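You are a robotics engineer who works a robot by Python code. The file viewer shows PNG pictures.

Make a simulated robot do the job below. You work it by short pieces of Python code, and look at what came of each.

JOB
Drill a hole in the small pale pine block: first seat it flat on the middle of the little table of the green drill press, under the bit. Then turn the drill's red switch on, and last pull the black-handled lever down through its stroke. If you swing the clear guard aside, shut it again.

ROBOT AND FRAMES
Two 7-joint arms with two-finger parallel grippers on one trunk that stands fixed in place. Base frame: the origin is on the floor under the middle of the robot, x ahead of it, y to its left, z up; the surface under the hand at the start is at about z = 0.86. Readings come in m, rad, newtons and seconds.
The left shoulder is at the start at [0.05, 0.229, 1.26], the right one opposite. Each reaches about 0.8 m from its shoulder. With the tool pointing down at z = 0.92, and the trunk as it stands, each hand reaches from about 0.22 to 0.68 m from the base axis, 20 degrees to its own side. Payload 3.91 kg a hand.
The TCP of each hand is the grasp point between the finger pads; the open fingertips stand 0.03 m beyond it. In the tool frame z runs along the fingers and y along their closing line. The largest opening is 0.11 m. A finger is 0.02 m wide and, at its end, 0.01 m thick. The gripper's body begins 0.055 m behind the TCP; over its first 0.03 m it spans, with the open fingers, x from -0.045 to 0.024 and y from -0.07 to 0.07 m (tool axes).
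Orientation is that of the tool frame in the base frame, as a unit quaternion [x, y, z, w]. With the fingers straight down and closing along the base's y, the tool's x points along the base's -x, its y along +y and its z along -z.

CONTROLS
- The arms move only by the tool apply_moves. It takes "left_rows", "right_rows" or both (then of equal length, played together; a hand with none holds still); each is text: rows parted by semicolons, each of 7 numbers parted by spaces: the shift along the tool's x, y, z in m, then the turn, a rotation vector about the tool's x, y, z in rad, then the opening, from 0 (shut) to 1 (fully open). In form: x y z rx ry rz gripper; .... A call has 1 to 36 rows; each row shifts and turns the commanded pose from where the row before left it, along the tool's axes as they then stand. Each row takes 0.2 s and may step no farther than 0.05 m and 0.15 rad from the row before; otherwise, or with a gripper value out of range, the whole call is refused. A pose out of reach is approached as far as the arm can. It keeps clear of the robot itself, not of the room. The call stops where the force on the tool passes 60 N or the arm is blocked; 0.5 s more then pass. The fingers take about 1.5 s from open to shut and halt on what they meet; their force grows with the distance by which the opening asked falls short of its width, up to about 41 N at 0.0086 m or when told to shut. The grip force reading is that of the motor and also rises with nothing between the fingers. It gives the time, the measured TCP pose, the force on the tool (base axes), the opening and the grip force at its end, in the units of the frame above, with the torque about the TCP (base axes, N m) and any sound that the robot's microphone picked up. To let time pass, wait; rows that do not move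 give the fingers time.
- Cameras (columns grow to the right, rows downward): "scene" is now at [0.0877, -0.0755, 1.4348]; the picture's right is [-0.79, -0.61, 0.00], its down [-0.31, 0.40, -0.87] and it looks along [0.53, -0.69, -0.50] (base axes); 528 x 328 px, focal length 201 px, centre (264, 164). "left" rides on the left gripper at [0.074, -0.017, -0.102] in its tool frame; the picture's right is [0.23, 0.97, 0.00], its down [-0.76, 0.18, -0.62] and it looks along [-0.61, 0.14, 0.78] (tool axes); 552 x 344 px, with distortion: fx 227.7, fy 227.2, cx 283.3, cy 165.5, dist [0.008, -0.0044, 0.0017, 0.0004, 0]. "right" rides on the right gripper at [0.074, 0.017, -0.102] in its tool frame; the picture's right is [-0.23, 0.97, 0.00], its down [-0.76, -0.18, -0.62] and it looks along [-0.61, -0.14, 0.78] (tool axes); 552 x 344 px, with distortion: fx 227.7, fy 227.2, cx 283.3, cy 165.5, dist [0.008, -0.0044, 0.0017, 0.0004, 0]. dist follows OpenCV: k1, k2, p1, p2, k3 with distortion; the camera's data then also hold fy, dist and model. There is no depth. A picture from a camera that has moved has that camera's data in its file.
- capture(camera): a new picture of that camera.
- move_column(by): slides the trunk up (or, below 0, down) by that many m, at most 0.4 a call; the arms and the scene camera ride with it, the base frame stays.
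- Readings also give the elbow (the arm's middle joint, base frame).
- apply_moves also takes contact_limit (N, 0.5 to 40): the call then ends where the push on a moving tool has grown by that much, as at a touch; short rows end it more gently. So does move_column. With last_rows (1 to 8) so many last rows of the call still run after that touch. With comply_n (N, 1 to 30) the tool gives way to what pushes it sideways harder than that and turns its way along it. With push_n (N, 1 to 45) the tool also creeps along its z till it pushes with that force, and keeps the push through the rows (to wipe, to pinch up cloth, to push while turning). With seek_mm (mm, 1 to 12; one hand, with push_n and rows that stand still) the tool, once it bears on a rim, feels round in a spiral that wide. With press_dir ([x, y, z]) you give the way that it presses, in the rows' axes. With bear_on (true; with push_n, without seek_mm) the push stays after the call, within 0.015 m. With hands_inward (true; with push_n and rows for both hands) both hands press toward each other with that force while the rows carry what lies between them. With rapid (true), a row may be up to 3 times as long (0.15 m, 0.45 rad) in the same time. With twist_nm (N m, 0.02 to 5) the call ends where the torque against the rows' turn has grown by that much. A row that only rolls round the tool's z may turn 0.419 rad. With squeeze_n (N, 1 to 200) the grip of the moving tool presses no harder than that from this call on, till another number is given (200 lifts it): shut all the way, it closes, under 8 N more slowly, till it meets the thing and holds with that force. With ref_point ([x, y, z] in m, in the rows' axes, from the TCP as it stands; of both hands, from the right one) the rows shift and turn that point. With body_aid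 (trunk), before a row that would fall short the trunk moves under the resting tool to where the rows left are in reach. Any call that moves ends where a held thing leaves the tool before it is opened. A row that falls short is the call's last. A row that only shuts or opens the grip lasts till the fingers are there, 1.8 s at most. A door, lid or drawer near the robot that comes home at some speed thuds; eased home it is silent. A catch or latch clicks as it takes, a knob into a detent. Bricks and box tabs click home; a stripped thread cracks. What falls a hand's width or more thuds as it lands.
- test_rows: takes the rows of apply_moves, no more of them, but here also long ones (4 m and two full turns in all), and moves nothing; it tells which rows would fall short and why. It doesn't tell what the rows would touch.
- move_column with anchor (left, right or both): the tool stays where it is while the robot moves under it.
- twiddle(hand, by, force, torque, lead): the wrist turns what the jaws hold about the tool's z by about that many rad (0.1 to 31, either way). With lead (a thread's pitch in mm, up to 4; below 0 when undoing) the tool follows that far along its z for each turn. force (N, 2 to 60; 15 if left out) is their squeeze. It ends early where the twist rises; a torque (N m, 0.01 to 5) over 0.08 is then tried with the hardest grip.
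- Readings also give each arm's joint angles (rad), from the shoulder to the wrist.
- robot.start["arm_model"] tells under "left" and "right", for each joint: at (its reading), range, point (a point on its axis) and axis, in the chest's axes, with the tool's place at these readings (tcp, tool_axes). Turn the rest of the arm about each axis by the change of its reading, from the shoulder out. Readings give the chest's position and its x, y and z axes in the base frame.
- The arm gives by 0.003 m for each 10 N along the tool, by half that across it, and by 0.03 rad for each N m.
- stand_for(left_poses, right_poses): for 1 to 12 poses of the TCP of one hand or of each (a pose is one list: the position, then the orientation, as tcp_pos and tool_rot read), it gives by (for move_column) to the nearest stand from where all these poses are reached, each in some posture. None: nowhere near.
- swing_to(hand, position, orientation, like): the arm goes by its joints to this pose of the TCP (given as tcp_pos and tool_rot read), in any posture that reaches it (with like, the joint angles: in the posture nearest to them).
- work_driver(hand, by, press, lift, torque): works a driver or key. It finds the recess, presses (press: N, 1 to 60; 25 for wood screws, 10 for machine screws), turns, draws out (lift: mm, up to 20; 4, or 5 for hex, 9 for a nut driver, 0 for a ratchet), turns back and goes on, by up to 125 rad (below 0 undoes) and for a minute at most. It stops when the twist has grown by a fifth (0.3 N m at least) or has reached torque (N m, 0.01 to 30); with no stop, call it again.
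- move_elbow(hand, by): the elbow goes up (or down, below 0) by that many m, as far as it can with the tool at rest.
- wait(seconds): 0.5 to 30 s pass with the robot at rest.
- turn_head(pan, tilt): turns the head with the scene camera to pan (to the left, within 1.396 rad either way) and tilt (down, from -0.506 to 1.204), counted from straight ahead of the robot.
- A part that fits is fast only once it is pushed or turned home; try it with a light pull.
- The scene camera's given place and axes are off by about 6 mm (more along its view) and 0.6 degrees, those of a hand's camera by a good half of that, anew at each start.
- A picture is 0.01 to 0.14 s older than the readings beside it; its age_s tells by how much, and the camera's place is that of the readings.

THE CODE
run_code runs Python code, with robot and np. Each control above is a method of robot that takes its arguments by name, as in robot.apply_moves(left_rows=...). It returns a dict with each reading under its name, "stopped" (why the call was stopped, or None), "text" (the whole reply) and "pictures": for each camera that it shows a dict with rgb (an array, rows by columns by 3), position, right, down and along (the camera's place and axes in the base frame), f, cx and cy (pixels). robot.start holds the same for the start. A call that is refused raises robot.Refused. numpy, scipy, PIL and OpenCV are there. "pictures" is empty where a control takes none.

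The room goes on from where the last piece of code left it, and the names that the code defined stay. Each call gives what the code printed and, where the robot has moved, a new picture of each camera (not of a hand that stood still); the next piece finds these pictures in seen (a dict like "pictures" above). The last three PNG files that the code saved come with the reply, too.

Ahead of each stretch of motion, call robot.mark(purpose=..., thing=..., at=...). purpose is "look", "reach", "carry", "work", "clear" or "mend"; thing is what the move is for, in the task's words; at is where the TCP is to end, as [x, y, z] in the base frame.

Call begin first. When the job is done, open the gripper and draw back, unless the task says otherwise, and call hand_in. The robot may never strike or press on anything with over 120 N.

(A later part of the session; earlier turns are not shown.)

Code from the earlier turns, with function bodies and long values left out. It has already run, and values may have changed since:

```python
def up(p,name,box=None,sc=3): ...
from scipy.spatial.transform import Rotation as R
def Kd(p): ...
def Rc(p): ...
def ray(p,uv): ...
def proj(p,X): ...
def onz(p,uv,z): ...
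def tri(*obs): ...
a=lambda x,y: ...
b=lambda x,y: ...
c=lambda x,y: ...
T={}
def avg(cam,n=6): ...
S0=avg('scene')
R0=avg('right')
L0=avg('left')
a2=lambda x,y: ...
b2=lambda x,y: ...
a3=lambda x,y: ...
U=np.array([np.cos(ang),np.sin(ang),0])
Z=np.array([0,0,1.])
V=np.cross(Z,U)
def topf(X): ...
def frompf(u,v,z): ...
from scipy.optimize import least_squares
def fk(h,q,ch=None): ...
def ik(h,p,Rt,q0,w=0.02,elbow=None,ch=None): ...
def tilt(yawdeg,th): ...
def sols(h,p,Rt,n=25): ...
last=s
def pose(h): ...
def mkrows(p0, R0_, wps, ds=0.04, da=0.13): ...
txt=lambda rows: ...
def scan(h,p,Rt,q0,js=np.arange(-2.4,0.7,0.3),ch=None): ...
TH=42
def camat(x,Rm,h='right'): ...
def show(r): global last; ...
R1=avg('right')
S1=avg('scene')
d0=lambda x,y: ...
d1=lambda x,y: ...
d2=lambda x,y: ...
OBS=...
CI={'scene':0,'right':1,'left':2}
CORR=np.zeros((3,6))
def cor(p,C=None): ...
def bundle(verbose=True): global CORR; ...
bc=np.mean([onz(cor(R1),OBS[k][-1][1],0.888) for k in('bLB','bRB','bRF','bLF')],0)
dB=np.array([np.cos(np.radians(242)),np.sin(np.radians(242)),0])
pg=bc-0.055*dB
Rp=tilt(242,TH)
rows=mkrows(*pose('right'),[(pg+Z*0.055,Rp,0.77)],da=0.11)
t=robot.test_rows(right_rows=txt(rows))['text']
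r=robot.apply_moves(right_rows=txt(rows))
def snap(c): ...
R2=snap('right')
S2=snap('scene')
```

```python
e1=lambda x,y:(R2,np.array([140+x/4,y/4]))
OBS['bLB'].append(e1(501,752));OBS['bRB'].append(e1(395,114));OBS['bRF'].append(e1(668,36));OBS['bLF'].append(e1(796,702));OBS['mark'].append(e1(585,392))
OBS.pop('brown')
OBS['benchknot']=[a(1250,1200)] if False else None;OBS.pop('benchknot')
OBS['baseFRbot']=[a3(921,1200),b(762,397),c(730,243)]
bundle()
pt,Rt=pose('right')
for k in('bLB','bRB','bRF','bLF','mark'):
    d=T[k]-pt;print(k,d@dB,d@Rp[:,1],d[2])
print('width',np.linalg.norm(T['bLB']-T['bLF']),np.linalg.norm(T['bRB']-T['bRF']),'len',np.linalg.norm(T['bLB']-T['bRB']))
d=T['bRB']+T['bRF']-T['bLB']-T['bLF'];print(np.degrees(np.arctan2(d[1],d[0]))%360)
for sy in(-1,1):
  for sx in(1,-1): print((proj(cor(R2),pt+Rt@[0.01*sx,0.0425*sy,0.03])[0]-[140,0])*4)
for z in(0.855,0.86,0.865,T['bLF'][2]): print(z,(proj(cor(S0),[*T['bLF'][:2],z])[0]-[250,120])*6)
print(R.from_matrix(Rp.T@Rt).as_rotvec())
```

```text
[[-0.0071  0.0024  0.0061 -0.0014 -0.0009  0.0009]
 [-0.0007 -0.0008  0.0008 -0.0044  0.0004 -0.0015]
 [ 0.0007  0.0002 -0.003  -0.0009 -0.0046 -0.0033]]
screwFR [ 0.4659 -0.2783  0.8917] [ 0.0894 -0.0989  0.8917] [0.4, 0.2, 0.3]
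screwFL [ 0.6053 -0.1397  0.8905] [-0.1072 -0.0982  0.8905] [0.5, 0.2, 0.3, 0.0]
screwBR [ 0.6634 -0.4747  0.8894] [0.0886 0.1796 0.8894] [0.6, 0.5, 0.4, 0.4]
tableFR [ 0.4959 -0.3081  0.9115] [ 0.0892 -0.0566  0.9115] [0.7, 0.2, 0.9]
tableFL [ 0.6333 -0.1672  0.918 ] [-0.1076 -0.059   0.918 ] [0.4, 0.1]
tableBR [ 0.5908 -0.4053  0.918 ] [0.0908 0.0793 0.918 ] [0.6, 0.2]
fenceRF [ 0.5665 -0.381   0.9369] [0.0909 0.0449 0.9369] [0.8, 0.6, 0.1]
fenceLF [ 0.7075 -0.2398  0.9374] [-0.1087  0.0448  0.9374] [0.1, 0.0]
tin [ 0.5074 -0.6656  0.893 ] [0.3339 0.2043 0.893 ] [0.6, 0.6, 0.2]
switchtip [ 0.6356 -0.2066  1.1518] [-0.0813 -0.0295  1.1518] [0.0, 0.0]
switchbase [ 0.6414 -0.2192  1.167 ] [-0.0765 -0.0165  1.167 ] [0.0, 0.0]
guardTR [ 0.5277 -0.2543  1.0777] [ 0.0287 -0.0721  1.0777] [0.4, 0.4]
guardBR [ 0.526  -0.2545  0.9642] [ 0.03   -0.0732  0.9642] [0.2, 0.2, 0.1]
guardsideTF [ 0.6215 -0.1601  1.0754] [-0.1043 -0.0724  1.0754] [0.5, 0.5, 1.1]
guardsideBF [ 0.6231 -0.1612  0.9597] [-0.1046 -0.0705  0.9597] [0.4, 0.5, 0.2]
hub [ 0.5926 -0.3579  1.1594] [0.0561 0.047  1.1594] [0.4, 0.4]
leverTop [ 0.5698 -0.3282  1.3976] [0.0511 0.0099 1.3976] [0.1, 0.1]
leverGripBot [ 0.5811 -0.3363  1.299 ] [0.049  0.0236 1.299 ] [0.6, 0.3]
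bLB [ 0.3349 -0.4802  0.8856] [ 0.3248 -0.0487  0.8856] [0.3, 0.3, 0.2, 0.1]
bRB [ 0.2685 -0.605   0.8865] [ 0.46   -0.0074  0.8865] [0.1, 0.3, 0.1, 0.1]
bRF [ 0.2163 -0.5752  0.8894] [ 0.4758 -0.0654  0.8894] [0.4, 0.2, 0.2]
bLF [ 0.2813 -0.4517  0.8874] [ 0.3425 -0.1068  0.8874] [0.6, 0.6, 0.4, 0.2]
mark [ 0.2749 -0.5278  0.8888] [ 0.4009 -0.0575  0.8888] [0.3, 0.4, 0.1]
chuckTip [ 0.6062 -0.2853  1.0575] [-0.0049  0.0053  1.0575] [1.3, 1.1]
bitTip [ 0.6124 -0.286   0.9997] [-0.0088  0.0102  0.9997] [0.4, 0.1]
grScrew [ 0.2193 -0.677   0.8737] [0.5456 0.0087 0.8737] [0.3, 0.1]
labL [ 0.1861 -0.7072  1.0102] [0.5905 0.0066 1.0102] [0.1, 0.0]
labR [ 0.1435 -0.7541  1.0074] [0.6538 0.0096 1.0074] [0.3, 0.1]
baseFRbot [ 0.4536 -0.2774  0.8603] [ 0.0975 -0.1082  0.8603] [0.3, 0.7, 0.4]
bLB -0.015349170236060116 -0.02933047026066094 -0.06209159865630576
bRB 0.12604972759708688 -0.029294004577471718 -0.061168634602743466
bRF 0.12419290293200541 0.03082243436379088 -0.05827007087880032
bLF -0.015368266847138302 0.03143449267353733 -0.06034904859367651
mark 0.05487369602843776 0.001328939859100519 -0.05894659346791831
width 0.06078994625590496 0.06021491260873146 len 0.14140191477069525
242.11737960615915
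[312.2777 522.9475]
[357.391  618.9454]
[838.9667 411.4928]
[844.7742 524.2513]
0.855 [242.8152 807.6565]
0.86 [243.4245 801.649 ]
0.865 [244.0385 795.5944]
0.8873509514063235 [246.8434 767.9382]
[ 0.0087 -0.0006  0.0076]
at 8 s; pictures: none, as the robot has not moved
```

```python
rows=mkrows(pg+Z*0.055,Rp,[(pg+Z*0.012,Rp,0.72,0.022),(pg+Z*0.001,Rp,0.72,0.011)])
rows.append(np.r_[np.zeros(6),0.0])
r=robot.apply_moves(right_rows=txt(rows));show(r)
R3=snap('right');up(R3,'a.png',(140,0,440,240),4)
```

```text
time_s: 10.3
left_tcp_pos: [0.2877, -0.008, 1.4765]
left_tool_rot: [0.001, 1.0, 0.001, 0.0]
left_ft_force: [-0.2, 0.6, -0.6]
left_ft_torque: [-0.03, -0.01, 0.01]
left_gripper_width: 0.1098
left_grip_force: 0.0
left_joint angles: [2.59, 0.119, -1.534, 1.189, -0.613, 2.011, -1.819]
left_elbow: [0.2126, 0.2484, 1.5244]
right_tcp_pos: [0.3014, -0.4788, 0.8924]
right_tool_rot: [-0.481, 0.801, -0.185, -0.305]
right_ft_force: [-0.4, -1.1, 1.1]
right_ft_torque: [0.12, 0.02, 0.01]
right_gripper_width: 0.0597
right_grip_force: 41.6
right_joint angles: [0.733, 1.222, -1.316, 1.813, -2.285, 1.799, 2.747]
right_elbow: [0.1377, -0.5131, 1.172]
right joints allow a turn about the tool's z of: [0.175, -5.76]
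trunk travel left (down, up): [-0.48, 0.023]
chest position: [-0.0, 0.0012, 1.2589]
chest axes: [[1.0, 0.0, -0.0001], [0.0, 1.0, 0.0001], [0.0001, -0.0001, 1.0]]
head pan, tilt: [-0.913, 0.524]
at 10 s; pictures: scene, right, a.png
```

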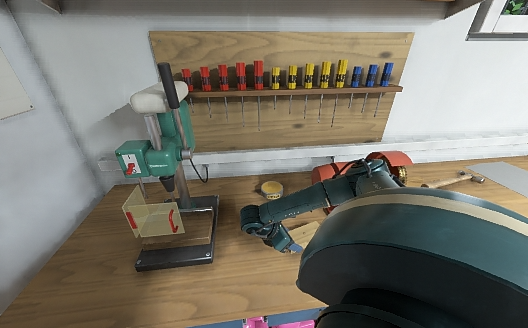

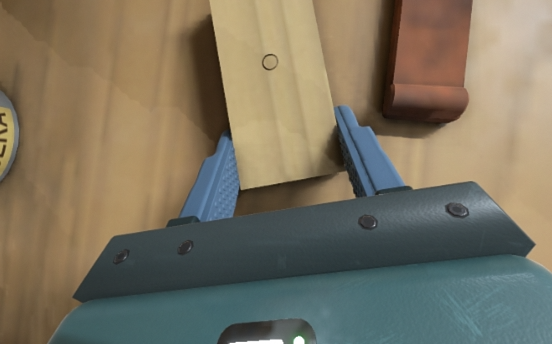

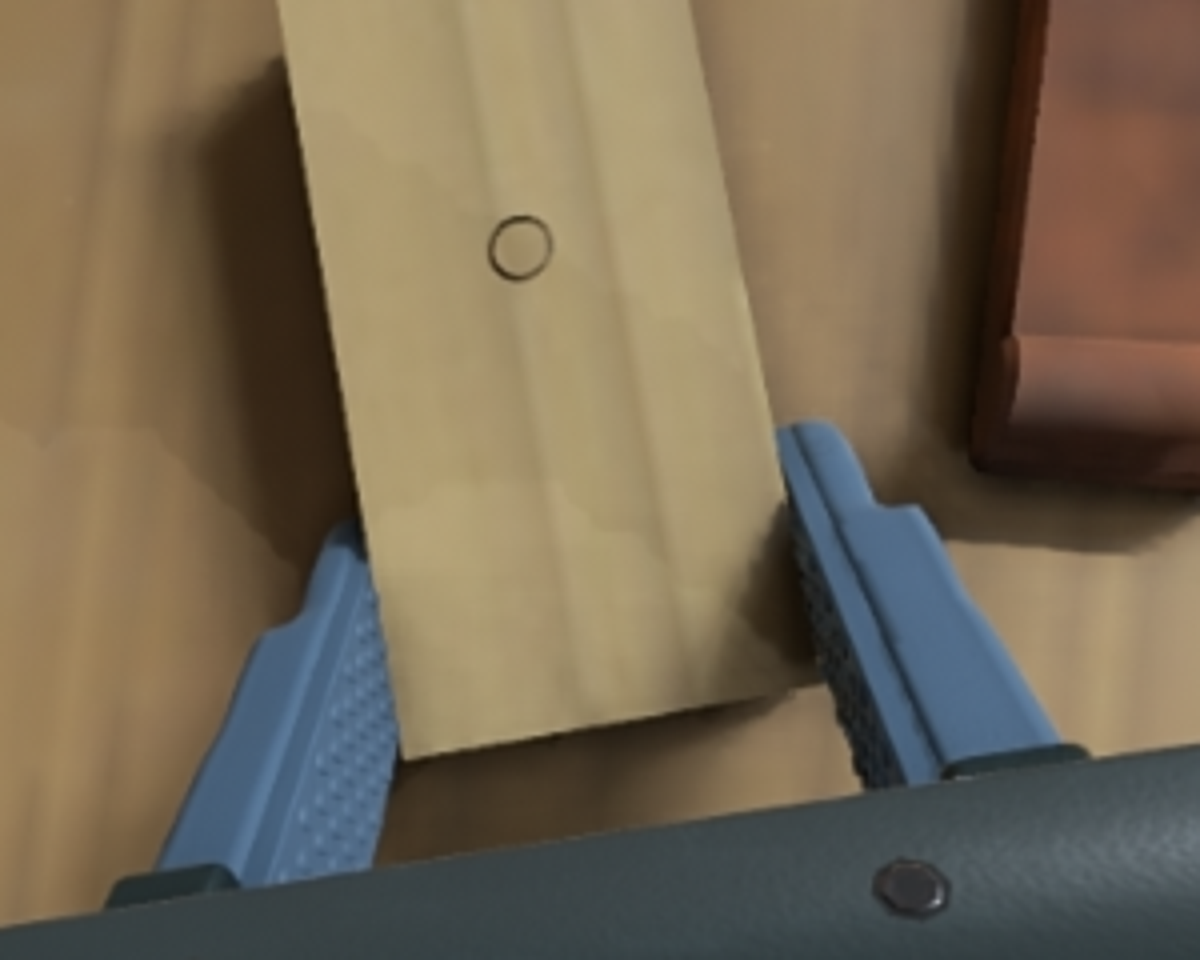

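```python
pG,RG=pose('right')
e3=lambda x,y:(R3,np.array([140+x/4,y/4]))
inhand={k:RG.T@(onz(cor(R3),e3(*uv)[1],0.888)-pG) for k,uv in{'mark':(520,247),'c1':(405,762),'c2':(835,682)}.items()}
print(inhand)
yawG=np.degrees(np.arctan2(RG[1,1],RG[0,1]))+90;print('yawG',yawG%360)
d=T['fenceLF']-T['fenceRF'];yawP=np.degrees(np.arctan2(d[1],d[0]));print(yawP)
dy=np.radians((45-yawG)%360)
RPl=R.from_rotvec([0,0,dy]).as_matrix()@RG
sm=lambda t:(lambda t:t*t*(3-2*t))(np.clip(t,0,1))
def trap(t,a=0.2):
    t=np.clip(t,0,1);v=1/(1-a)
    return 0.5*v*t*t/a if t<a else (1-0.5*v*(1-t)**2/a if t>1-a else v*(t-a/2))
g=topf(pG);N=30;wps=[]
for i in range(1,N+1):
    yaw=dy*trap((i-2)/25,0.12)
    u=g[0]+(0.135-g[0])*sm((i-3)/27);v=g[1]+(0.0-g[1])*sm((i-6)/21)
    z=g[2]+(0.972-g[2])*sm(i/6)-0.008*sm((i-25)/5)
    wps.append((frompf(u,v,z),R.from_rotvec([0,0,yaw]).as_matrix()@RG,0.0))
    far=wps[-1][0]+R.from_rotvec([0,0,yaw]).apply(dB)*0.125
    if i%2==0: print(i,np.round([u,v,z],3),topf(far)[:2])
rows=mkrows(pG,RG,wps,ds=0.049,da=0.149)
print(len(rows),robot.test_rows(right_rows=txt(rows))['text'])
```

```text
{'mark': array([0.0399, 0.0004, 0.0416]), 'c1': array([-0.0135, -0.0293, -0.0061]), 'c2': array([-0.0127,  0.0328, -0.0056])}
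yawG 242.03431724704896
45.033236263732654
2 [ 0.347 -0.073  0.913] [ 0.467  -0.0369]
4 [ 0.347 -0.073  0.951] [ 0.4626 -0.0267]
6 [ 0.34  -0.073  0.972] [ 0.4419 -0.0008]
8 [ 0.328 -0.072  0.972] [0.4081 0.0247]
10 [ 0.312 -0.066  0.972] [0.3646 0.047 ]
12 [ 0.292 -0.059  0.972] [0.3142 0.0642]
14 [ 0.27  -0.05   0.972] [0.26  0.075]
16 [ 0.247 -0.039  0.972] [0.2052 0.0784]
18 [ 0.224 -0.029  0.972] [0.153  0.0742]
20 [ 0.201 -0.019  0.972] [0.1062 0.0626]
22 [ 0.18  -0.011  0.972] [0.0675 0.0442]
24 [ 0.162 -0.004  0.972] [0.0392 0.0201]
26 [ 0.148 -0.     0.971] [0.0226 0.0023]
28 [0.138 0.    0.967] [0.0133 0.0001]
30 [0.135 0.    0.964] [0.01   0.0001]
30 every row is in reach
at 10 s; pictures: scene
```

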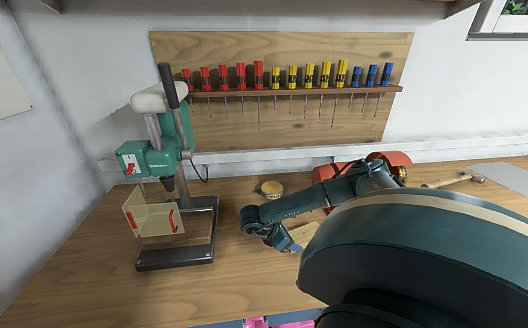

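```python
N=31;wps=[]
for i in range(1,N+1):
    yaw=dy*trap((i-2)/23,0.12)
    u=g[0]+(0.135-g[0])*sm((i-4)/27);v=g[1]+(0.0-g[1])*sm((i-6)/21)
    z=g[2]+(0.985-g[2])*sm(i/7)-0.023*sm((i-24)/7)
    wps.append((frompf(u,v,z),R.from_rotvec([0,0,yaw]).as_matrix()@RG,0.0))
rows=mkrows(pG,RG,wps,ds=0.049,da=0.149)
t=robot.test_rows(right_rows=txt(rows))['text'];print(len(rows),t)
if t.startswith('every'):
    robot.mark(purpose='carry',thing='small pale pine block',at=frompf(0.047,0.003,0.949).tolist())
    r=robot.apply_moves(right_rows=txt(rows));show(r)
    R4=snap('right');S4=snap('scene');up(R4,'a.png',(100,0,460,240),4);up(S4,'b.png',(110,130,290,280),7)
    print(topf(pose('right')[0]))
```

```text
31 every row is in reach
time_s: 17.0
left_tcp_pos: [0.2876, -0.008, 1.4766]
left_tool_rot: [0.001, 1.0, 0.001, 0.0]
left_ft_force: [-0.4, 0.7, 0.0]
left_ft_torque: [0.0, 0.0, -0.01]
left_gripper_width: 0.1098
left_grip_force: 0.2
left_joint angles: [2.588, 0.12, -1.534, 1.192, -0.613, 2.009, -1.819]
left_elbow: [0.2117, 0.2464, 1.5245]
right_tcp_pos: [0.504, -0.3812, 0.9648]
right_tool_rot: [0.865, 0.355, 0.329, -0.134]
right_ft_force: [0.4, 0.1, -1.1]
right_ft_torque: [-0.04, 0.02, -0.05]
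right_gripper_width: 0.0597
right_grip_force: 41.1
right_joint angles: [0.824, 1.29, -1.14, 1.559, -1.225, 0.696, -0.84]
right_elbow: [0.1296, -0.5224, 1.1972]
right joints allow a turn about the tool's z of: [3.84, -2.094]
trunk travel left (down, up): [-0.48, 0.023]
chest position: [-0.0, 0.0012, 1.2595]
chest axes: [[1.0, 0.0, -0.0001], [0.0, 1.0, 0.0001], [0.0001, -0.0001, 1.0]]
head pan, tilt: [-0.913, 0.524]
[0.1352 0.0008 0.9648]
at 17 s; pictures: scene, right, a.png, b.png
```

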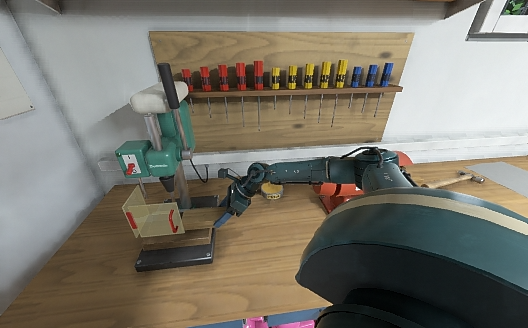

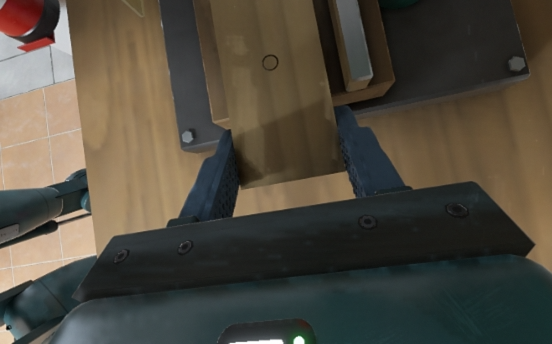

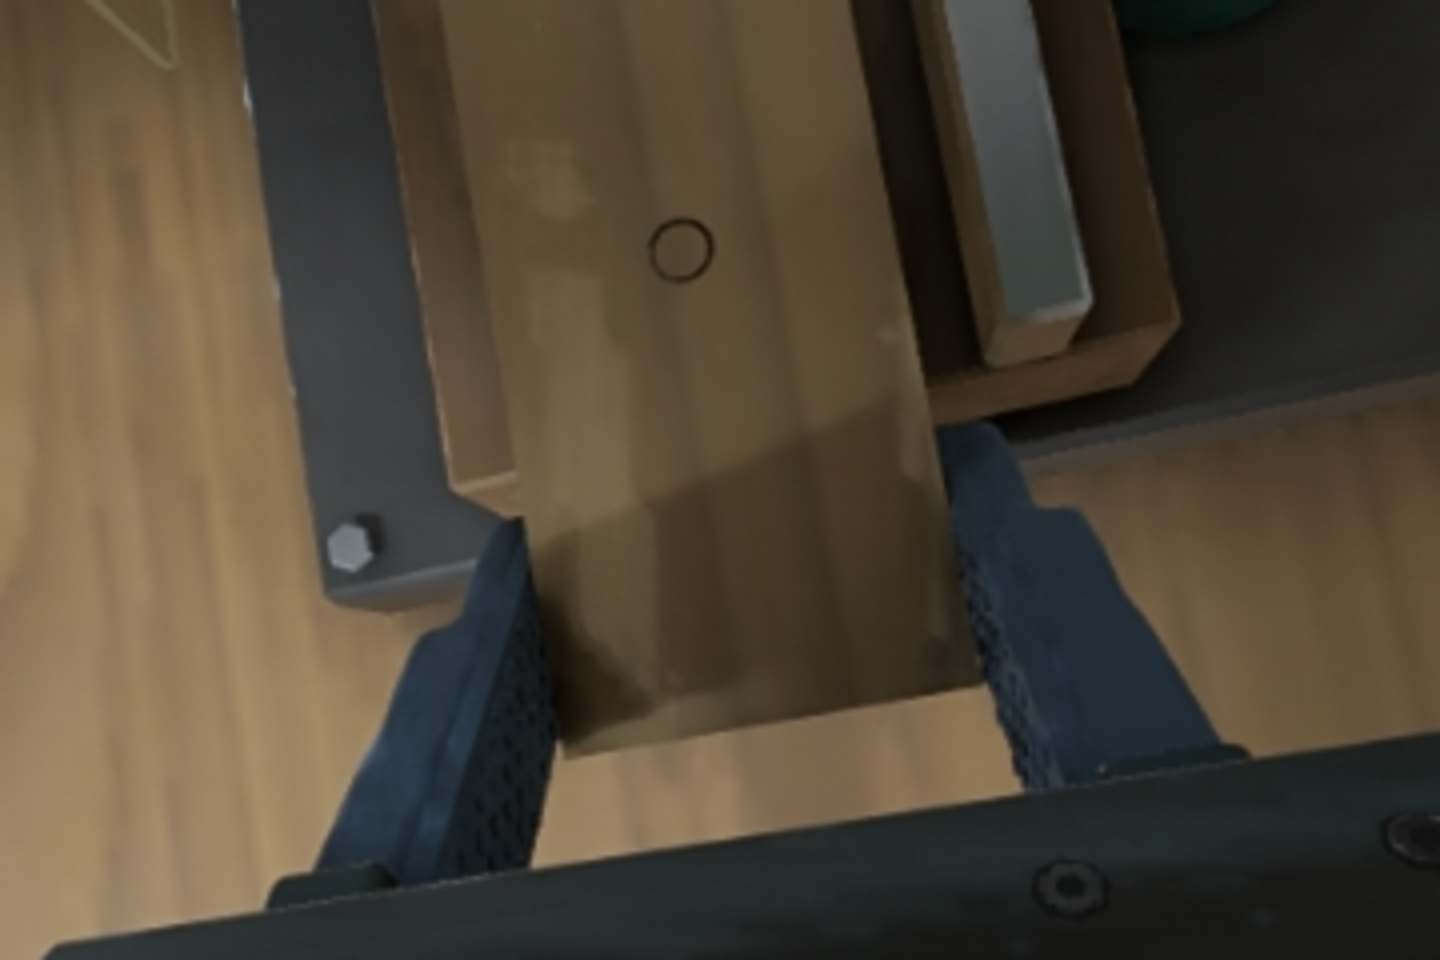

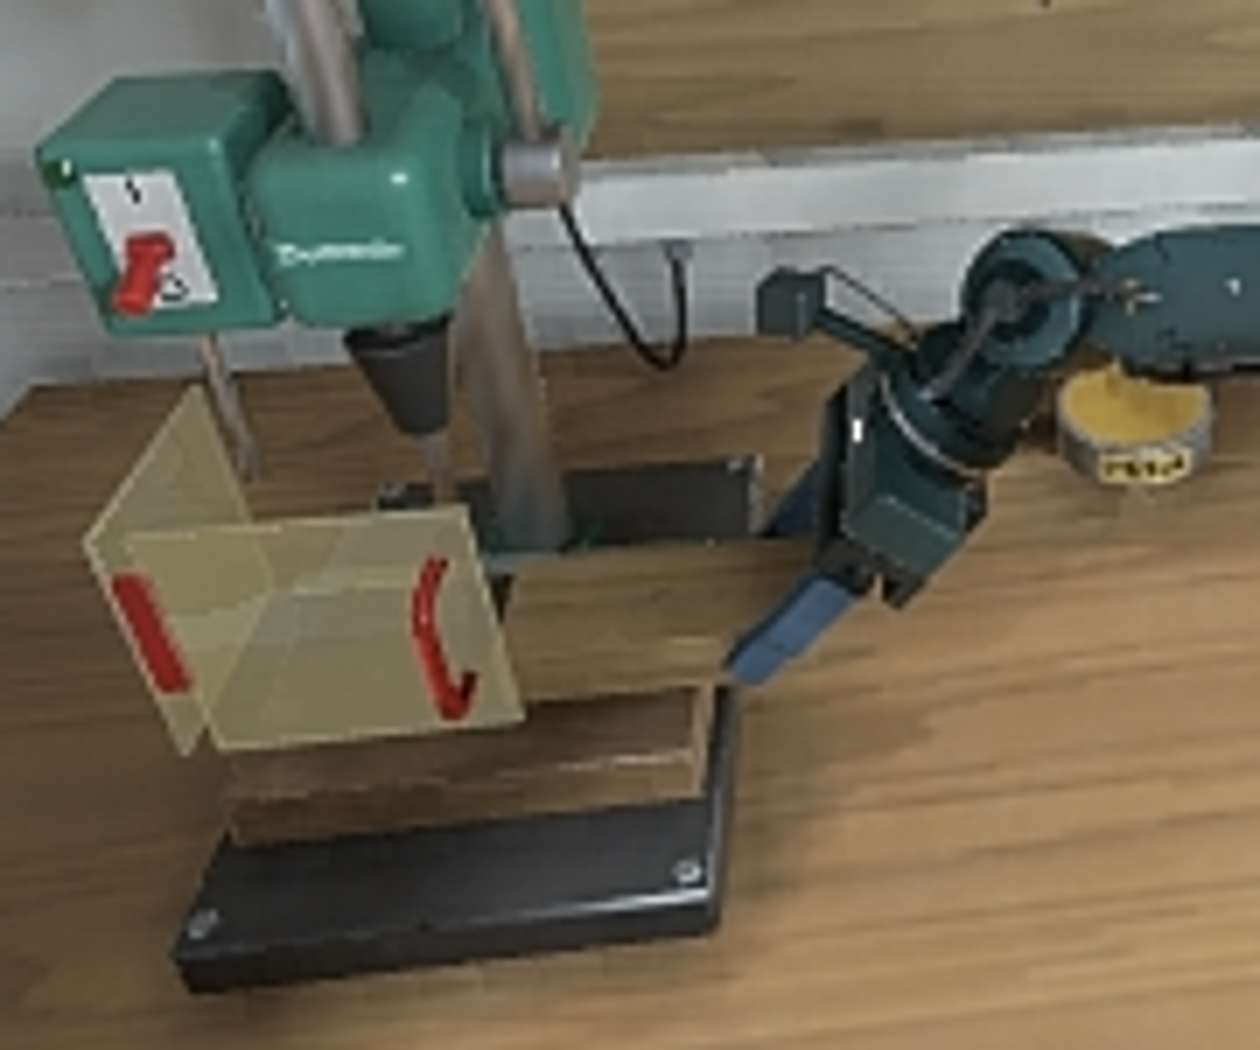

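```python
e4=lambda x,y:(R4,np.array([100+x/4,y/4]))
OBS['screwFR'].append(e4(350,547));OBS['tableFR'].append(e4(451,487));OBS['tableBR'].append(e4(1180,320))
OBS['fenceRF'].append(e4(1007,326));OBS['screwBR'].append((R4,np.array([517,64.5])));OBS['guardBR'].append(e4(172,68))
bundle()
for nm,uv,z in(('fence foot',(986,369),.915),('fence top far',(940,2),.936),('fence top near',(1007,326),.936),('fence back',(1093,306),.936),('table front far',(372,2),.915),('table front near',(451,487),.915),('table BR',(1180,320),.915)):
    print(nm,topf(onz(cor(R4),e4(*uv)[1],z)))
pt,Rt=pose('right')
for k,v in inhand.items(): print(k,topf(pt+Rt@v))
print(R.from_matrix(Rt@RPl.T).as_rotvec())
```

```text
[[-0.0068  0.0038  0.0079 -0.0024 -0.0015  0.0017]
 [-0.001  -0.0011  0.0041 -0.0031  0.0002  0.0006]
 [ 0.0008  0.0001 -0.002  -0.0009 -0.0046 -0.0022]]
screwFR [ 0.4678 -0.2793  0.8866] [ 0.0887 -0.0969  0.8866] [0.4, 0.2, 0.4, 0.0]
screwFL [ 0.6073 -0.14    0.8867] [-0.1084 -0.0967  0.8867] [0.5, 0.3, 0.3, 0.0]
screwBR [ 0.6642 -0.476   0.8868] [0.089  0.1812 0.8868] [0.8, 0.6, 0.6, 0.3, 0.4]
tableFR [ 0.4949 -0.3067  0.9132] [ 0.089  -0.0582  0.9132] [0.6, 0.6, 1.0, 0.1]
tableFL [ 0.6353 -0.1675  0.9143] [-0.1087 -0.0574  0.9143] [0.4, 0.1]
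tableBR [ 0.596  -0.4061  0.9106] [0.0878 0.0835 0.9106] [0.5, 0.7, 0.2]
fenceRF [ 0.5711 -0.3825  0.9303] [0.0887 0.0493 0.9303] [1.0, 0.2, 1.5, 0.4]
fenceLF [ 0.709  -0.2406  0.9341] [-0.1092  0.0464  0.9341] [0.1, 0.0]
tin [ 0.5067 -0.6645  0.8922] [0.3336 0.2031 0.8922] [0.5, 0.6, 0.2]
switchtip [ 0.637  -0.2074  1.1489] [-0.0817 -0.028   1.1489] [0.1, 0.1]
switchbase [ 0.6427 -0.22    1.1642] [-0.0769 -0.015   1.1642] [0.1, 0.1]
guardTR [ 0.5289 -0.2549  1.0749] [ 0.0283 -0.0709  1.0749] [0.4, 0.4]
guardBR [ 0.5274 -0.2549  0.9606] [ 0.0293 -0.0719  0.9606] [0.2, 0.3, 0.2, 0.1]
guardsideTF [ 0.6234 -0.1606  1.0721] [-0.1052 -0.0707  1.0721] [0.4, 0.6, 1.2]
guardsideBF [ 0.6249 -0.1616  0.9562] [-0.1056 -0.0689  0.9562] [0.4, 0.4, 0.2]
hub [ 0.5932 -0.3586  1.1568] [0.0561 0.0479 1.1568] [0.4, 0.4]
leverTop [ 0.5727 -0.3304  1.3951] [0.0507 0.0135 1.3951] [0.2, 0.1]
leverGripBot [ 0.5836 -0.3383  1.296 ] [0.0485 0.0268 1.296 ] [0.5, 0.3]
bLB [ 0.3357 -0.4812  0.8806] [ 0.3249 -0.0474  0.8806] [0.2, 0.5, 0.5, 0.4]
bRB [ 0.269  -0.6041  0.8855] [ 0.459  -0.0077  0.8855] [0.2, 0.4, 0.7, 0.4]
bRF [ 0.2175 -0.5742  0.8888] [ 0.4742 -0.0652  0.8888] [0.3, 0.3, 0.2]
bLF [ 0.2817 -0.4523  0.8826] [ 0.3427 -0.1061  0.8826] [0.9, 0.6, 0.7, 0.5]
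mark [ 0.2752 -0.5285  0.8862] [ 0.4011 -0.0568  0.8862] [0.4, 0.6, 0.2]
chuckTip [ 0.6072 -0.2859  1.0547] [-0.0052  0.0064  1.0547] [1.4, 1.1]
bitTip [ 0.6137 -0.2866  0.9965] [-0.0092  0.0115  0.9965] [0.4, 0.1]
grScrew [ 0.2198 -0.6767  0.8708] [0.5451 0.0088 0.8708] [0.3, 0.1]
labL [ 0.1866 -0.7064  1.0078] [0.5896 0.0064 1.0078] [0.0, 0.0]
labR [ 0.1439 -0.7531  1.0051] [0.6528 0.0092 1.0051] [0.4, 0.2]
baseFRbot [ 0.4544 -0.2776  0.8575] [ 0.0971 -0.1075  0.8575] [0.4, 0.8, 0.4]
fence foot [0.0901 0.0477 0.915 ]
fence top far [0.0352 0.0482 0.936 ]
fence top near [0.0909 0.0483 0.936 ]
fence back [0.0909 0.0617 0.936 ]
table front far [-0.0142 -0.0575  0.915 ]
table front near [ 0.0895 -0.0575  0.915 ]
table BR [0.0892 0.0819 0.915 ]
mark [0.0777 0.0017 0.9602]
c1 [ 0.1491 -0.0285  0.9603]
c2 [0.1487 0.0335 0.9606]
[-0.0056 -0.001  -0.0072]
at 17 s; pictures: none, as the robot has not moved
```

```python
rows=mkrows(*pose('right'),[(frompf(0.085,0.002,0.957),RPl,0,0.018),(frompf(0.055,0.003,0.955),RPl,0,0.015),(frompf(0.0475,0.0035,0.9525),RPl,0,0.012)])
r=robot.apply_moves(right_rows=txt(rows));show(r);print(topf(pose('right')[0]))
if r['stopped'] is None and np.linalg.norm(r['right_ft_force'])<4:
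    rows=mkrows(*pose('right'),[(frompf(0.0475,0.0045,0.940),RPl,0,0.0016)])
    r=robot.apply_moves(right_rows=txt(rows),contact_limit=3.5);show(r)
pt,Rt=pose('right');print(topf(pt),R.from_matrix(Rt@RPl.T).as_rotvec())
R5=snap('right');S5=snap('scene');up(R5,'a.png',(100,0,460,240),4);up(S5,'b.png',(110,130,290,280),7)
```

```text
time_s: 18.8
left_tcp_pos: [0.2873, -0.0079, 1.4767]
left_tool_rot: [0.001, 1.0, 0.0, 0.0]
left_ft_force: [-0.3, 0.6, -0.1]
left_ft_torque: [0.01, 0.02, -0.02]
left_gripper_width: 0.1098
left_grip_force: 0.0
left_joint angles: [2.588, 0.12, -1.534, 1.192, -0.613, 2.009, -1.819]
left_elbow: [0.2117, 0.2464, 1.5245]
right_tcp_pos: [0.5671, -0.322, 0.953]
right_tool_rot: [0.863, 0.357, 0.331, -0.137]
right_ft_force: [-0.6, -1.3, -0.2]
right_ft_torque: [-0.15, 0.03, -0.05]
right_gripper_width: 0.0597
right_grip_force: 40.7
right_joint angles: [0.935, 1.03, -1.171, 1.382, -1.386, 0.74, -0.712]
right_elbow: [0.1978, -0.4848, 1.1634]
right joints allow a turn about the tool's z of: [3.84, -2.269]
trunk travel left (down, up): [-0.48, 0.023]
chest position: [-0.0003, 0.0013, 1.2595]
chest axes: [[1.0, 0.0, 0.0002], [0.0, 1.0, -0.0001], [-0.0002, 0.0001, 1.0]]
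head pan, tilt: [-0.913, 0.524]
[0.0487 0.0036 0.953 ]
time_s: 19.9
left_tcp_pos: [0.2874, -0.0077, 1.4766]
left_tool_rot: [0.001, 1.0, 0.0, 0.0]
left_ft_force: [0.5, 0.1, 0.0]
left_ft_torque: [0.01, 0.01, 0.01]
left_gripper_width: 0.1098
left_grip_force: 0.1
left_joint angles: [2.588, 0.12, -1.534, 1.192, -0.613, 2.009, -1.819]
left_elbow: [0.212, 0.2423, 1.5231]
right_tcp_pos: [0.5669, -0.322, 0.953]
right_tool_rot: [0.863, 0.358, 0.33, -0.138]
right_ft_force: [-0.2, 0.2, 1.4]
right_ft_torque: [-0.06, -0.02, 0.01]
right_gripper_width: 0.0597
right_grip_force: 41.1
right_joint angles: [0.934, 1.03, -1.169, 1.382, -1.384, 0.742, -0.716]
right_elbow: [0.1978, -0.4848, 1.1634]
right joints allow a turn about the tool's z of: [3.84, -2.269]
trunk travel left (down, up): [-0.48, 0.023]
chest position: [-0.0002, 0.0014, 1.2594]
chest axes: [[1.0, 0.0, 0.0002], [0.0, 1.0, -0.0002], [-0.0002, 0.0002, 1.0]]
head pan, tilt: [-0.913, 0.524]
stopped in row 3 (right hand): the force on the tool changed by as much as was asked; the commanded pose now lies on the row's line, as far along as the tool got
[0.0489 0.0035 0.953 ] [ 0.0005 -0.002   0.0018]
at 20 s; pictures: scene, right, a.png, b.png
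```

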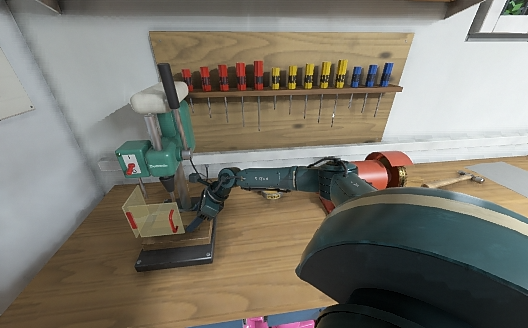

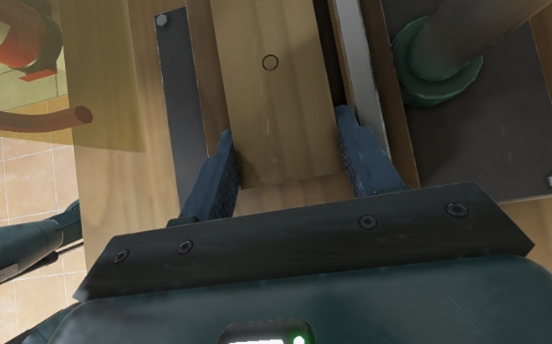

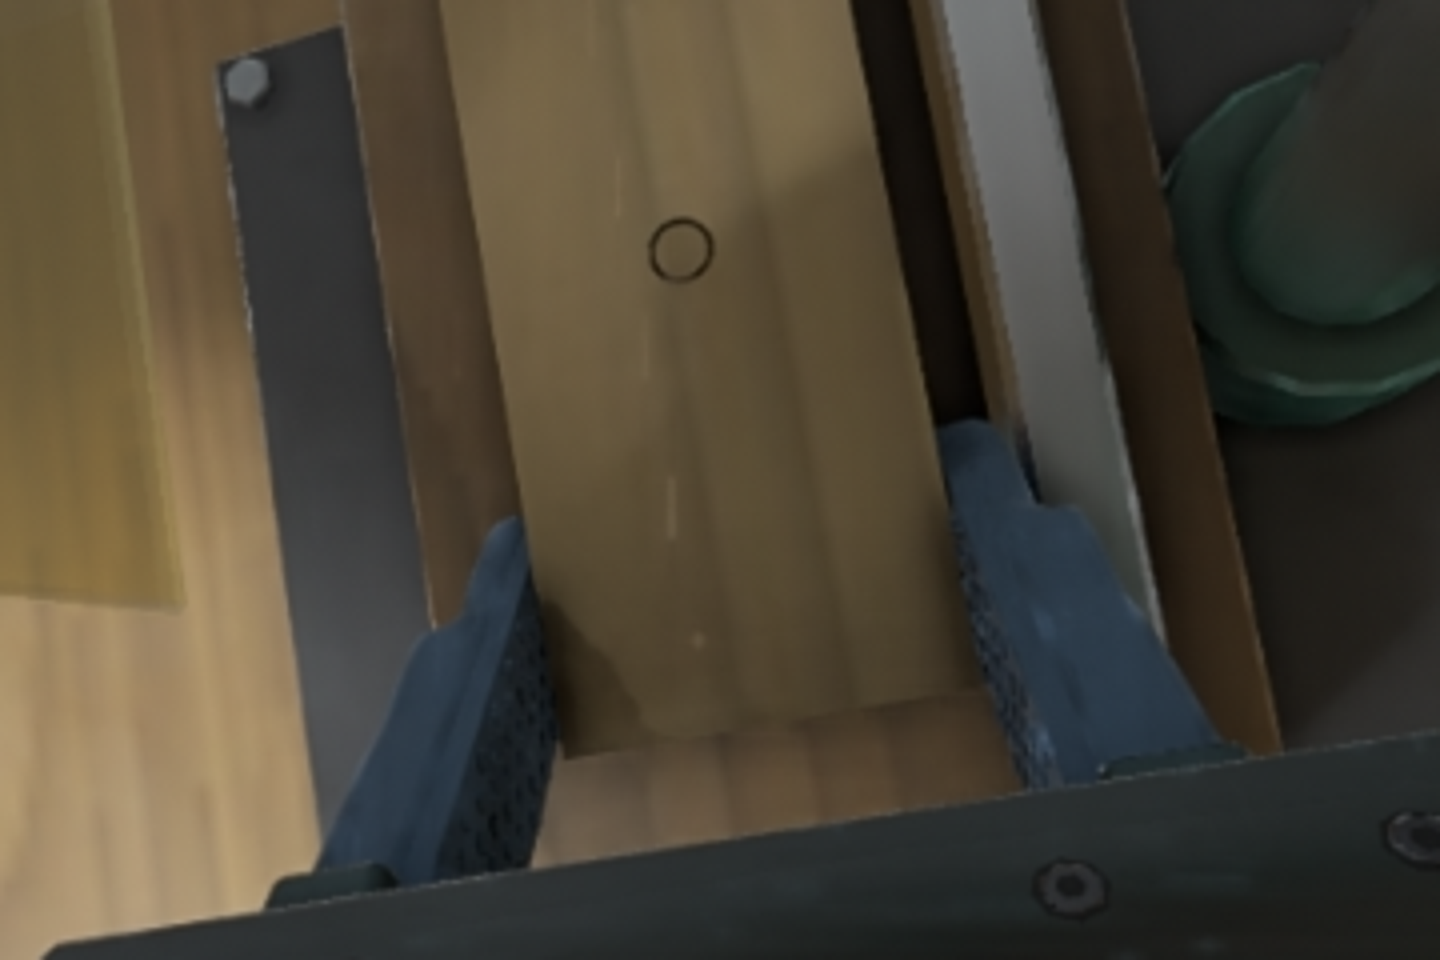

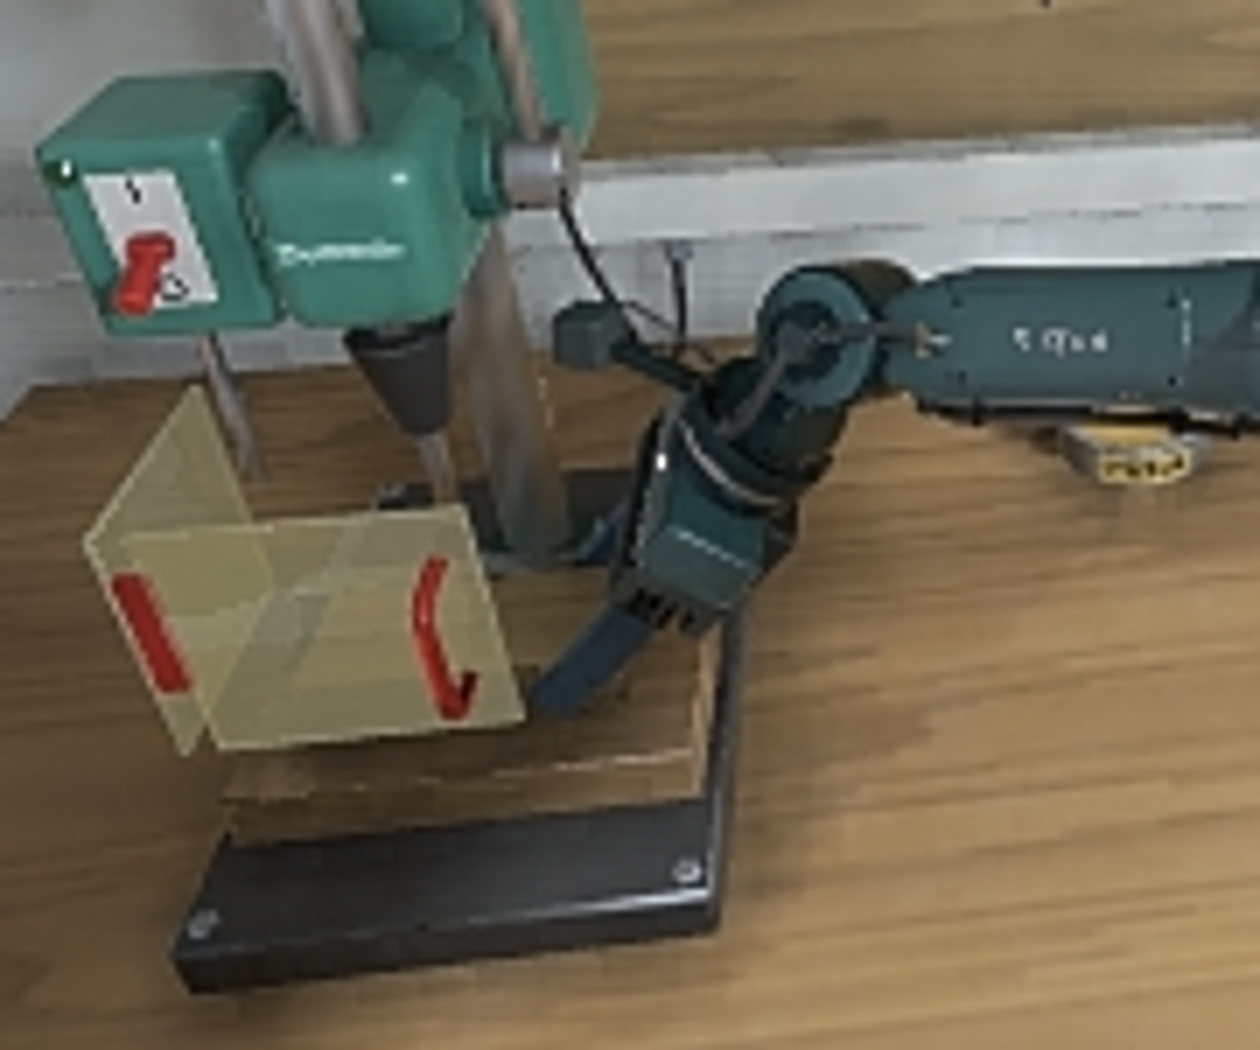

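```python
def ontoolx(p,uv,pt,Rt,x):
    o,v=ray(cor(p),uv);o=Rt.T@(o-pt);v=Rt.T@v;return o+v*(x-o[0])/v[0]
for uv in((938,428),(995,425),(1036,505),(1080,508),(1125,590),(1225,745),(520,518),(495,525),(465,622),(425,634)):
    q=ontoolx(R5,e4(*uv)[1],pt,Rt,0.01);print(uv,q,topf(pt+Rt@q))
for nm,uv,z in(('fence top far',(942,2),.936),('fence top near',(1025,440),.936),('foot',(908,2),.915),('foot',(985,415),.915),('table front',(342,2),.915),('table front',(432,625),.915),('table back',(1120,2),.915),('table back',(1282,750),.915)):
    print(nm,topf(onz(cor(R5),e4(*uv)[1],z)))
r=robot.wait(seconds=1.0);show(r)
```

```text
(938, 428) [0.01   0.0337 0.0346] [0.0182 0.0371 0.9338]
(995, 425) [0.01   0.0415 0.0317] [0.0202 0.0449 0.936 ]
(1036, 505) [0.01   0.0414 0.0077] [0.0362 0.0448 0.9538]
(1080, 508) [0.01   0.046  0.0051] [0.038  0.0495 0.9558]
(1125, 590) [ 0.01    0.0456 -0.0128] [0.0499 0.0491 0.9691]
(1225, 745) [ 0.01    0.0462 -0.037 ] [0.066  0.0497 0.9871]
(520, 518) [ 0.01   -0.0333  0.0345] [ 0.0184 -0.03    0.9341]
(495, 525) [ 0.01   -0.0375  0.0339] [ 0.0188 -0.0341  0.9345]
(465, 622) [ 0.01   -0.036   0.0069] [ 0.0369 -0.0326  0.9546]
(425, 634) [ 0.01   -0.0417  0.0059] [ 0.0376 -0.0382  0.9554]
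fence top far [-0.0453  0.0491  0.936 ]
fence top near [0.0233 0.0487 0.936 ]
foot [-0.0627  0.0478  0.915 ]
foot [0.0125 0.0473 0.915 ]
table front [-0.0945 -0.0563  0.915 ]
table front [ 0.0294 -0.057   0.915 ]
table back [-0.0524  0.0817  0.915 ]
table back [0.0757 0.0821 0.915 ]
time_s: 20.9
left_tcp_pos: [0.2874, -0.0079, 1.4766]
left_tool_rot: [0.001, 1.0, 0.001, 0.0]
left_ft_force: [0.2, 0.0, -0.4]
left_mean force: [-0.08, 0.08, -0.01]
left_ft_torque: [0.0, -0.02, -0.01]
left_gripper_width: 0.1098
left_grip_force: 0.1
left_joint angles: [2.588, 0.12, -1.534, 1.192, -0.613, 2.009, -1.819]
left_elbow: [0.2131, 0.2468, 1.5271]
right_tcp_pos: [0.5669, -0.322, 0.9531]
right_tool_rot: [0.863, 0.357, 0.33, -0.14]
right_ft_force: [-0.3, 0.0, 0.5]
right_mean force: [-0.2, -0.2, 0.65]
right_ft_torque: [-0.04, -0.03, 0.0]
right_gripper_width: 0.0597
right_grip_force: 40.7
right_joint angles: [0.934, 1.03, -1.169, 1.382, -1.382, 0.742, -0.716]
right_elbow: [0.1978, -0.4848, 1.1634]
trunk travel left (down, up): [-0.48, 0.023]
chest position: [-0.0002, 0.0013, 1.2595]
chest axes: [[1.0, 0.0, 0.0001], [0.0, 1.0, -0.0001], [-0.0001, 0.0001, 1.0]]
head pan, tilt: [-0.913, 0.524]
at 21 s; pictures: scene
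```

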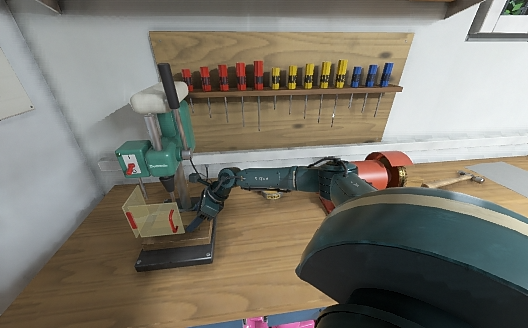

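```python
def vert(p,top,bot,ztop):
    A=onz(cor(p),top,ztop);o,v=ray(cor(p),bot)
    t=((A-o)[:2]@v[:2])/(v[:2]@v[:2]);return ztop-(o+t*v)[2]
print('table thick',vert(R4,e4(1180,320)[1],e4(1131,386)[1],.914),vert(R1,d1(652,207)[1],d1(733,232)[1],.914))
print('fence h',vert(R4,e4(1093,306)[1],e4(1066,351)[1],.935),vert(R1,d1(26,584)[1],d1(117,572)[1],.935))
print('base thick',vert(R4,e4(326,597)[1],e4(387,613)[1],.885),vert(R1,d0(321,90)[1],d0(354,110)[1],.885))
print('table-bench scene',vert(S0,a3(893,968)[1],a3(897,1025)[1],.914),vert(S0,a3(222,1228)[1],a3(245,1278)[1],.885))
print('block thick',vert(S0,a2(245,765)[1],a2(244,802)[1],.887))
def edge(p,x0,y,half=4):
    row=p['rgb'][y].astype(float).sum(1);xs=np.arange(int(x0)-half,int(x0)+half);g=np.abs(np.diff(row[xs[0]:xs[-1]+2]))**2
    return ((xs+1)*g).sum()/g.sum(),y+.5
pG_,RG_=pG,RG
for (p,z,pairs) in((R3,.888,[(211,314,10),(217,323,50),(223,331,90)]),(R2,.888,[(242,316,50),(250,325,100),(258,334,150)])):
    for xl,xr,y in pairs:
        A=onz(cor(p),edge(p,xl,y),z);B=onz(cor(p),edge(p,xr,y),z);print('w',abs((A-B)@RG[:,1]),cor(p)['position'][2]-z)
for xl,xr,y in[(187,382,10),(194,393,50)]:
    A=onz(cor(R5),edge(R5,xl,y),.915);B=onz(cor(R5),edge(R5,xr,y),.915);print('table w',abs((A-B)@V),cor(R5)['position'][2]-.915)
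S5=snap('scene');im=np.clip((S5['rgb'].astype(float)-30)*2,0,255).astype(np.uint8);up(im,'a.png',(130,195,225,260),12)
L5=snap('left');im=np.clip((L5['rgb'].astype(float)-20)*2,0,255).astype(np.uint8);up(im,'b.png',(110,40,240,160),8)
```

```text
table thick 0.033382793175803394 0.029593190590390006
fence h 0.01926559699218444 0.01998465966341101
base thick 0.028156897096720424 0.025163836908820736
table-bench scene 0.028502528028102936 0.02577230343807213
block thick 0.029636437322135945
w 0.05948568131250847 0.12501658297500418
w 0.05955800537199958 0.12501658297500418
w 0.05961583349245312 0.12501658297500418
w 0.05931003693201927 0.1807260945815724
w 0.05918236521159566 0.1807260945815724
w 0.05943334931052637 0.1807260945815724
table w 0.13910398481609842 0.15771748407666775
table w 0.13953871260504097 0.15771748407666775
at 21 s; pictures: a.png, b.png
```

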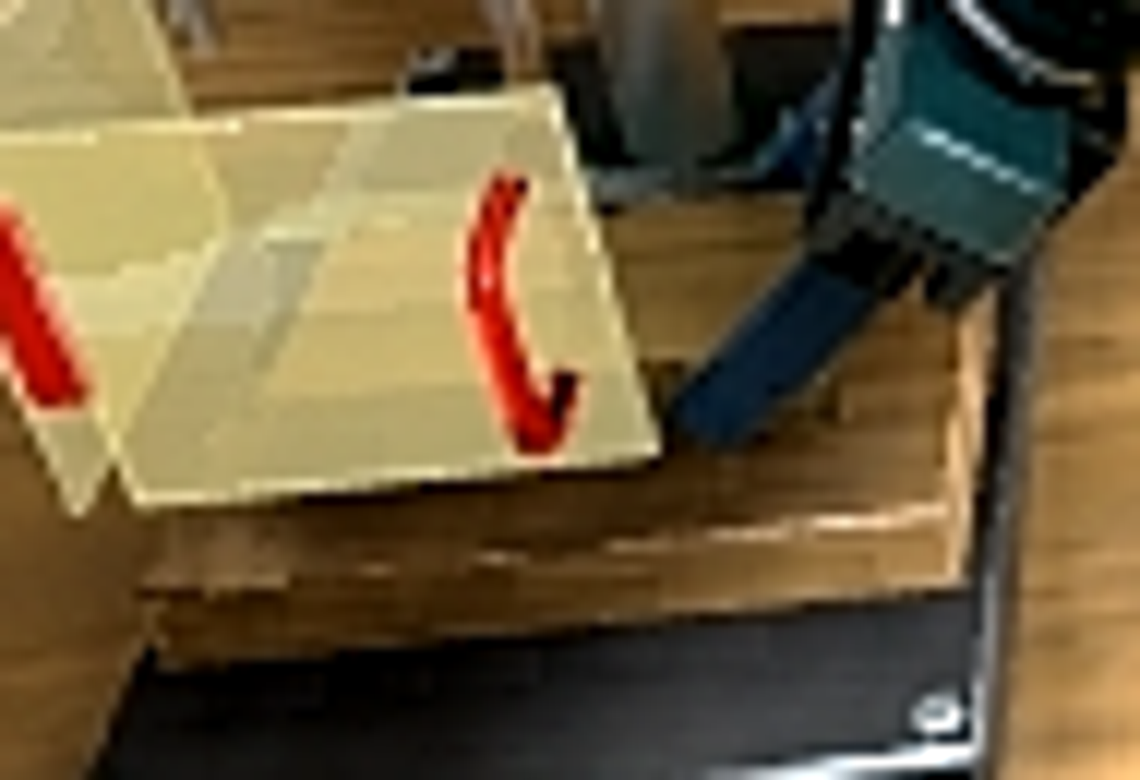

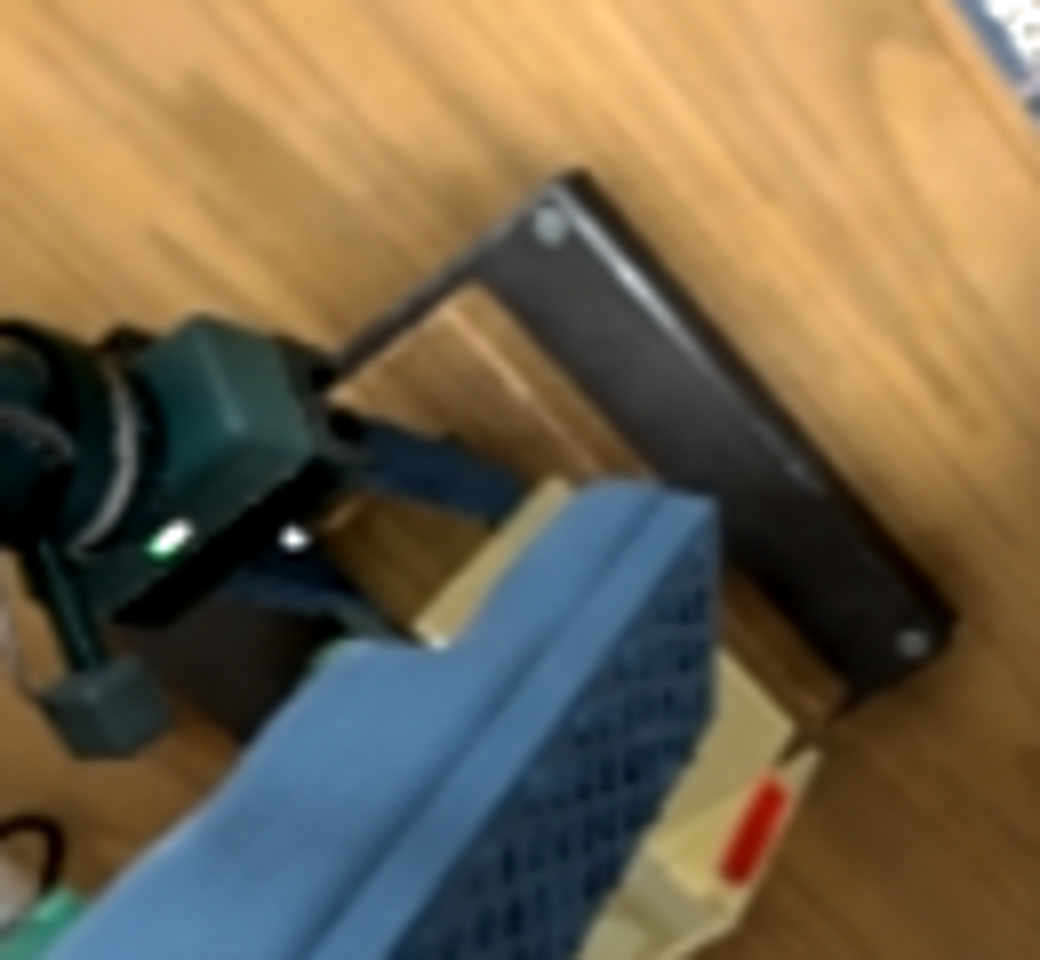

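```python
pt,Rt=pose('right')
rows=mkrows(pt,Rt,[(pt-0.003*V-0.001*U,Rt,0,0.002),(pt-0.0035*V-0.0015*U-0.008*Z,Rt,0,0.0014)])
r=robot.apply_moves(right_rows=txt(rows),contact_limit=4)
def brief(r,h='right'):
    global last
    last={**last,**r}
    print('\n'.join(l for l in r['text'].split('\n') if not l.startswith(('left_' if h=='right' else 'right_','chest','trunk','head'))))
    F=np.array(r[h+'_ft_force']);print('pf',topf(pose(h)[0]),'F uvz',np.array([F@U,F@V,F[2]]))
brief(r)
pt,Rt=pose('right');print(R.from_matrix(Rt@RPl.T).as_rotvec())
R6=snap('right');up(R6,'a.png',(100,0,460,240),4)
```

```text
time_s: 22.4
right_tcp_pos: [0.567, -0.3175, 0.9531]
right_tool_rot: [0.862, 0.357, 0.331, -0.139]
right_ft_force: [-0.1, -0.3, 0.9]
right_ft_torque: [-0.12, 0.01, 0.06]
right_gripper_width: 0.0597
right_grip_force: 40.6
right_joint angles: [0.934, 1.031, -1.173, 1.4, -1.396, 0.735, -0.696]
right_elbow: [0.194, -0.4864, 1.1672]
right joints allow a turn about the tool's z of: [4.363, -2.269]
stopped in row 5 (right hand): the force on the tool changed by as much as was asked; the commanded pose now lies on the row's line, as far along as the tool got
pf [0.0456 0.0004 0.9531] F uvz [0.2828 0.1414 0.9   ]
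[ 0.0039 -0.0034  0.0012]
at 22 s; pictures: scene, right, a.png
```

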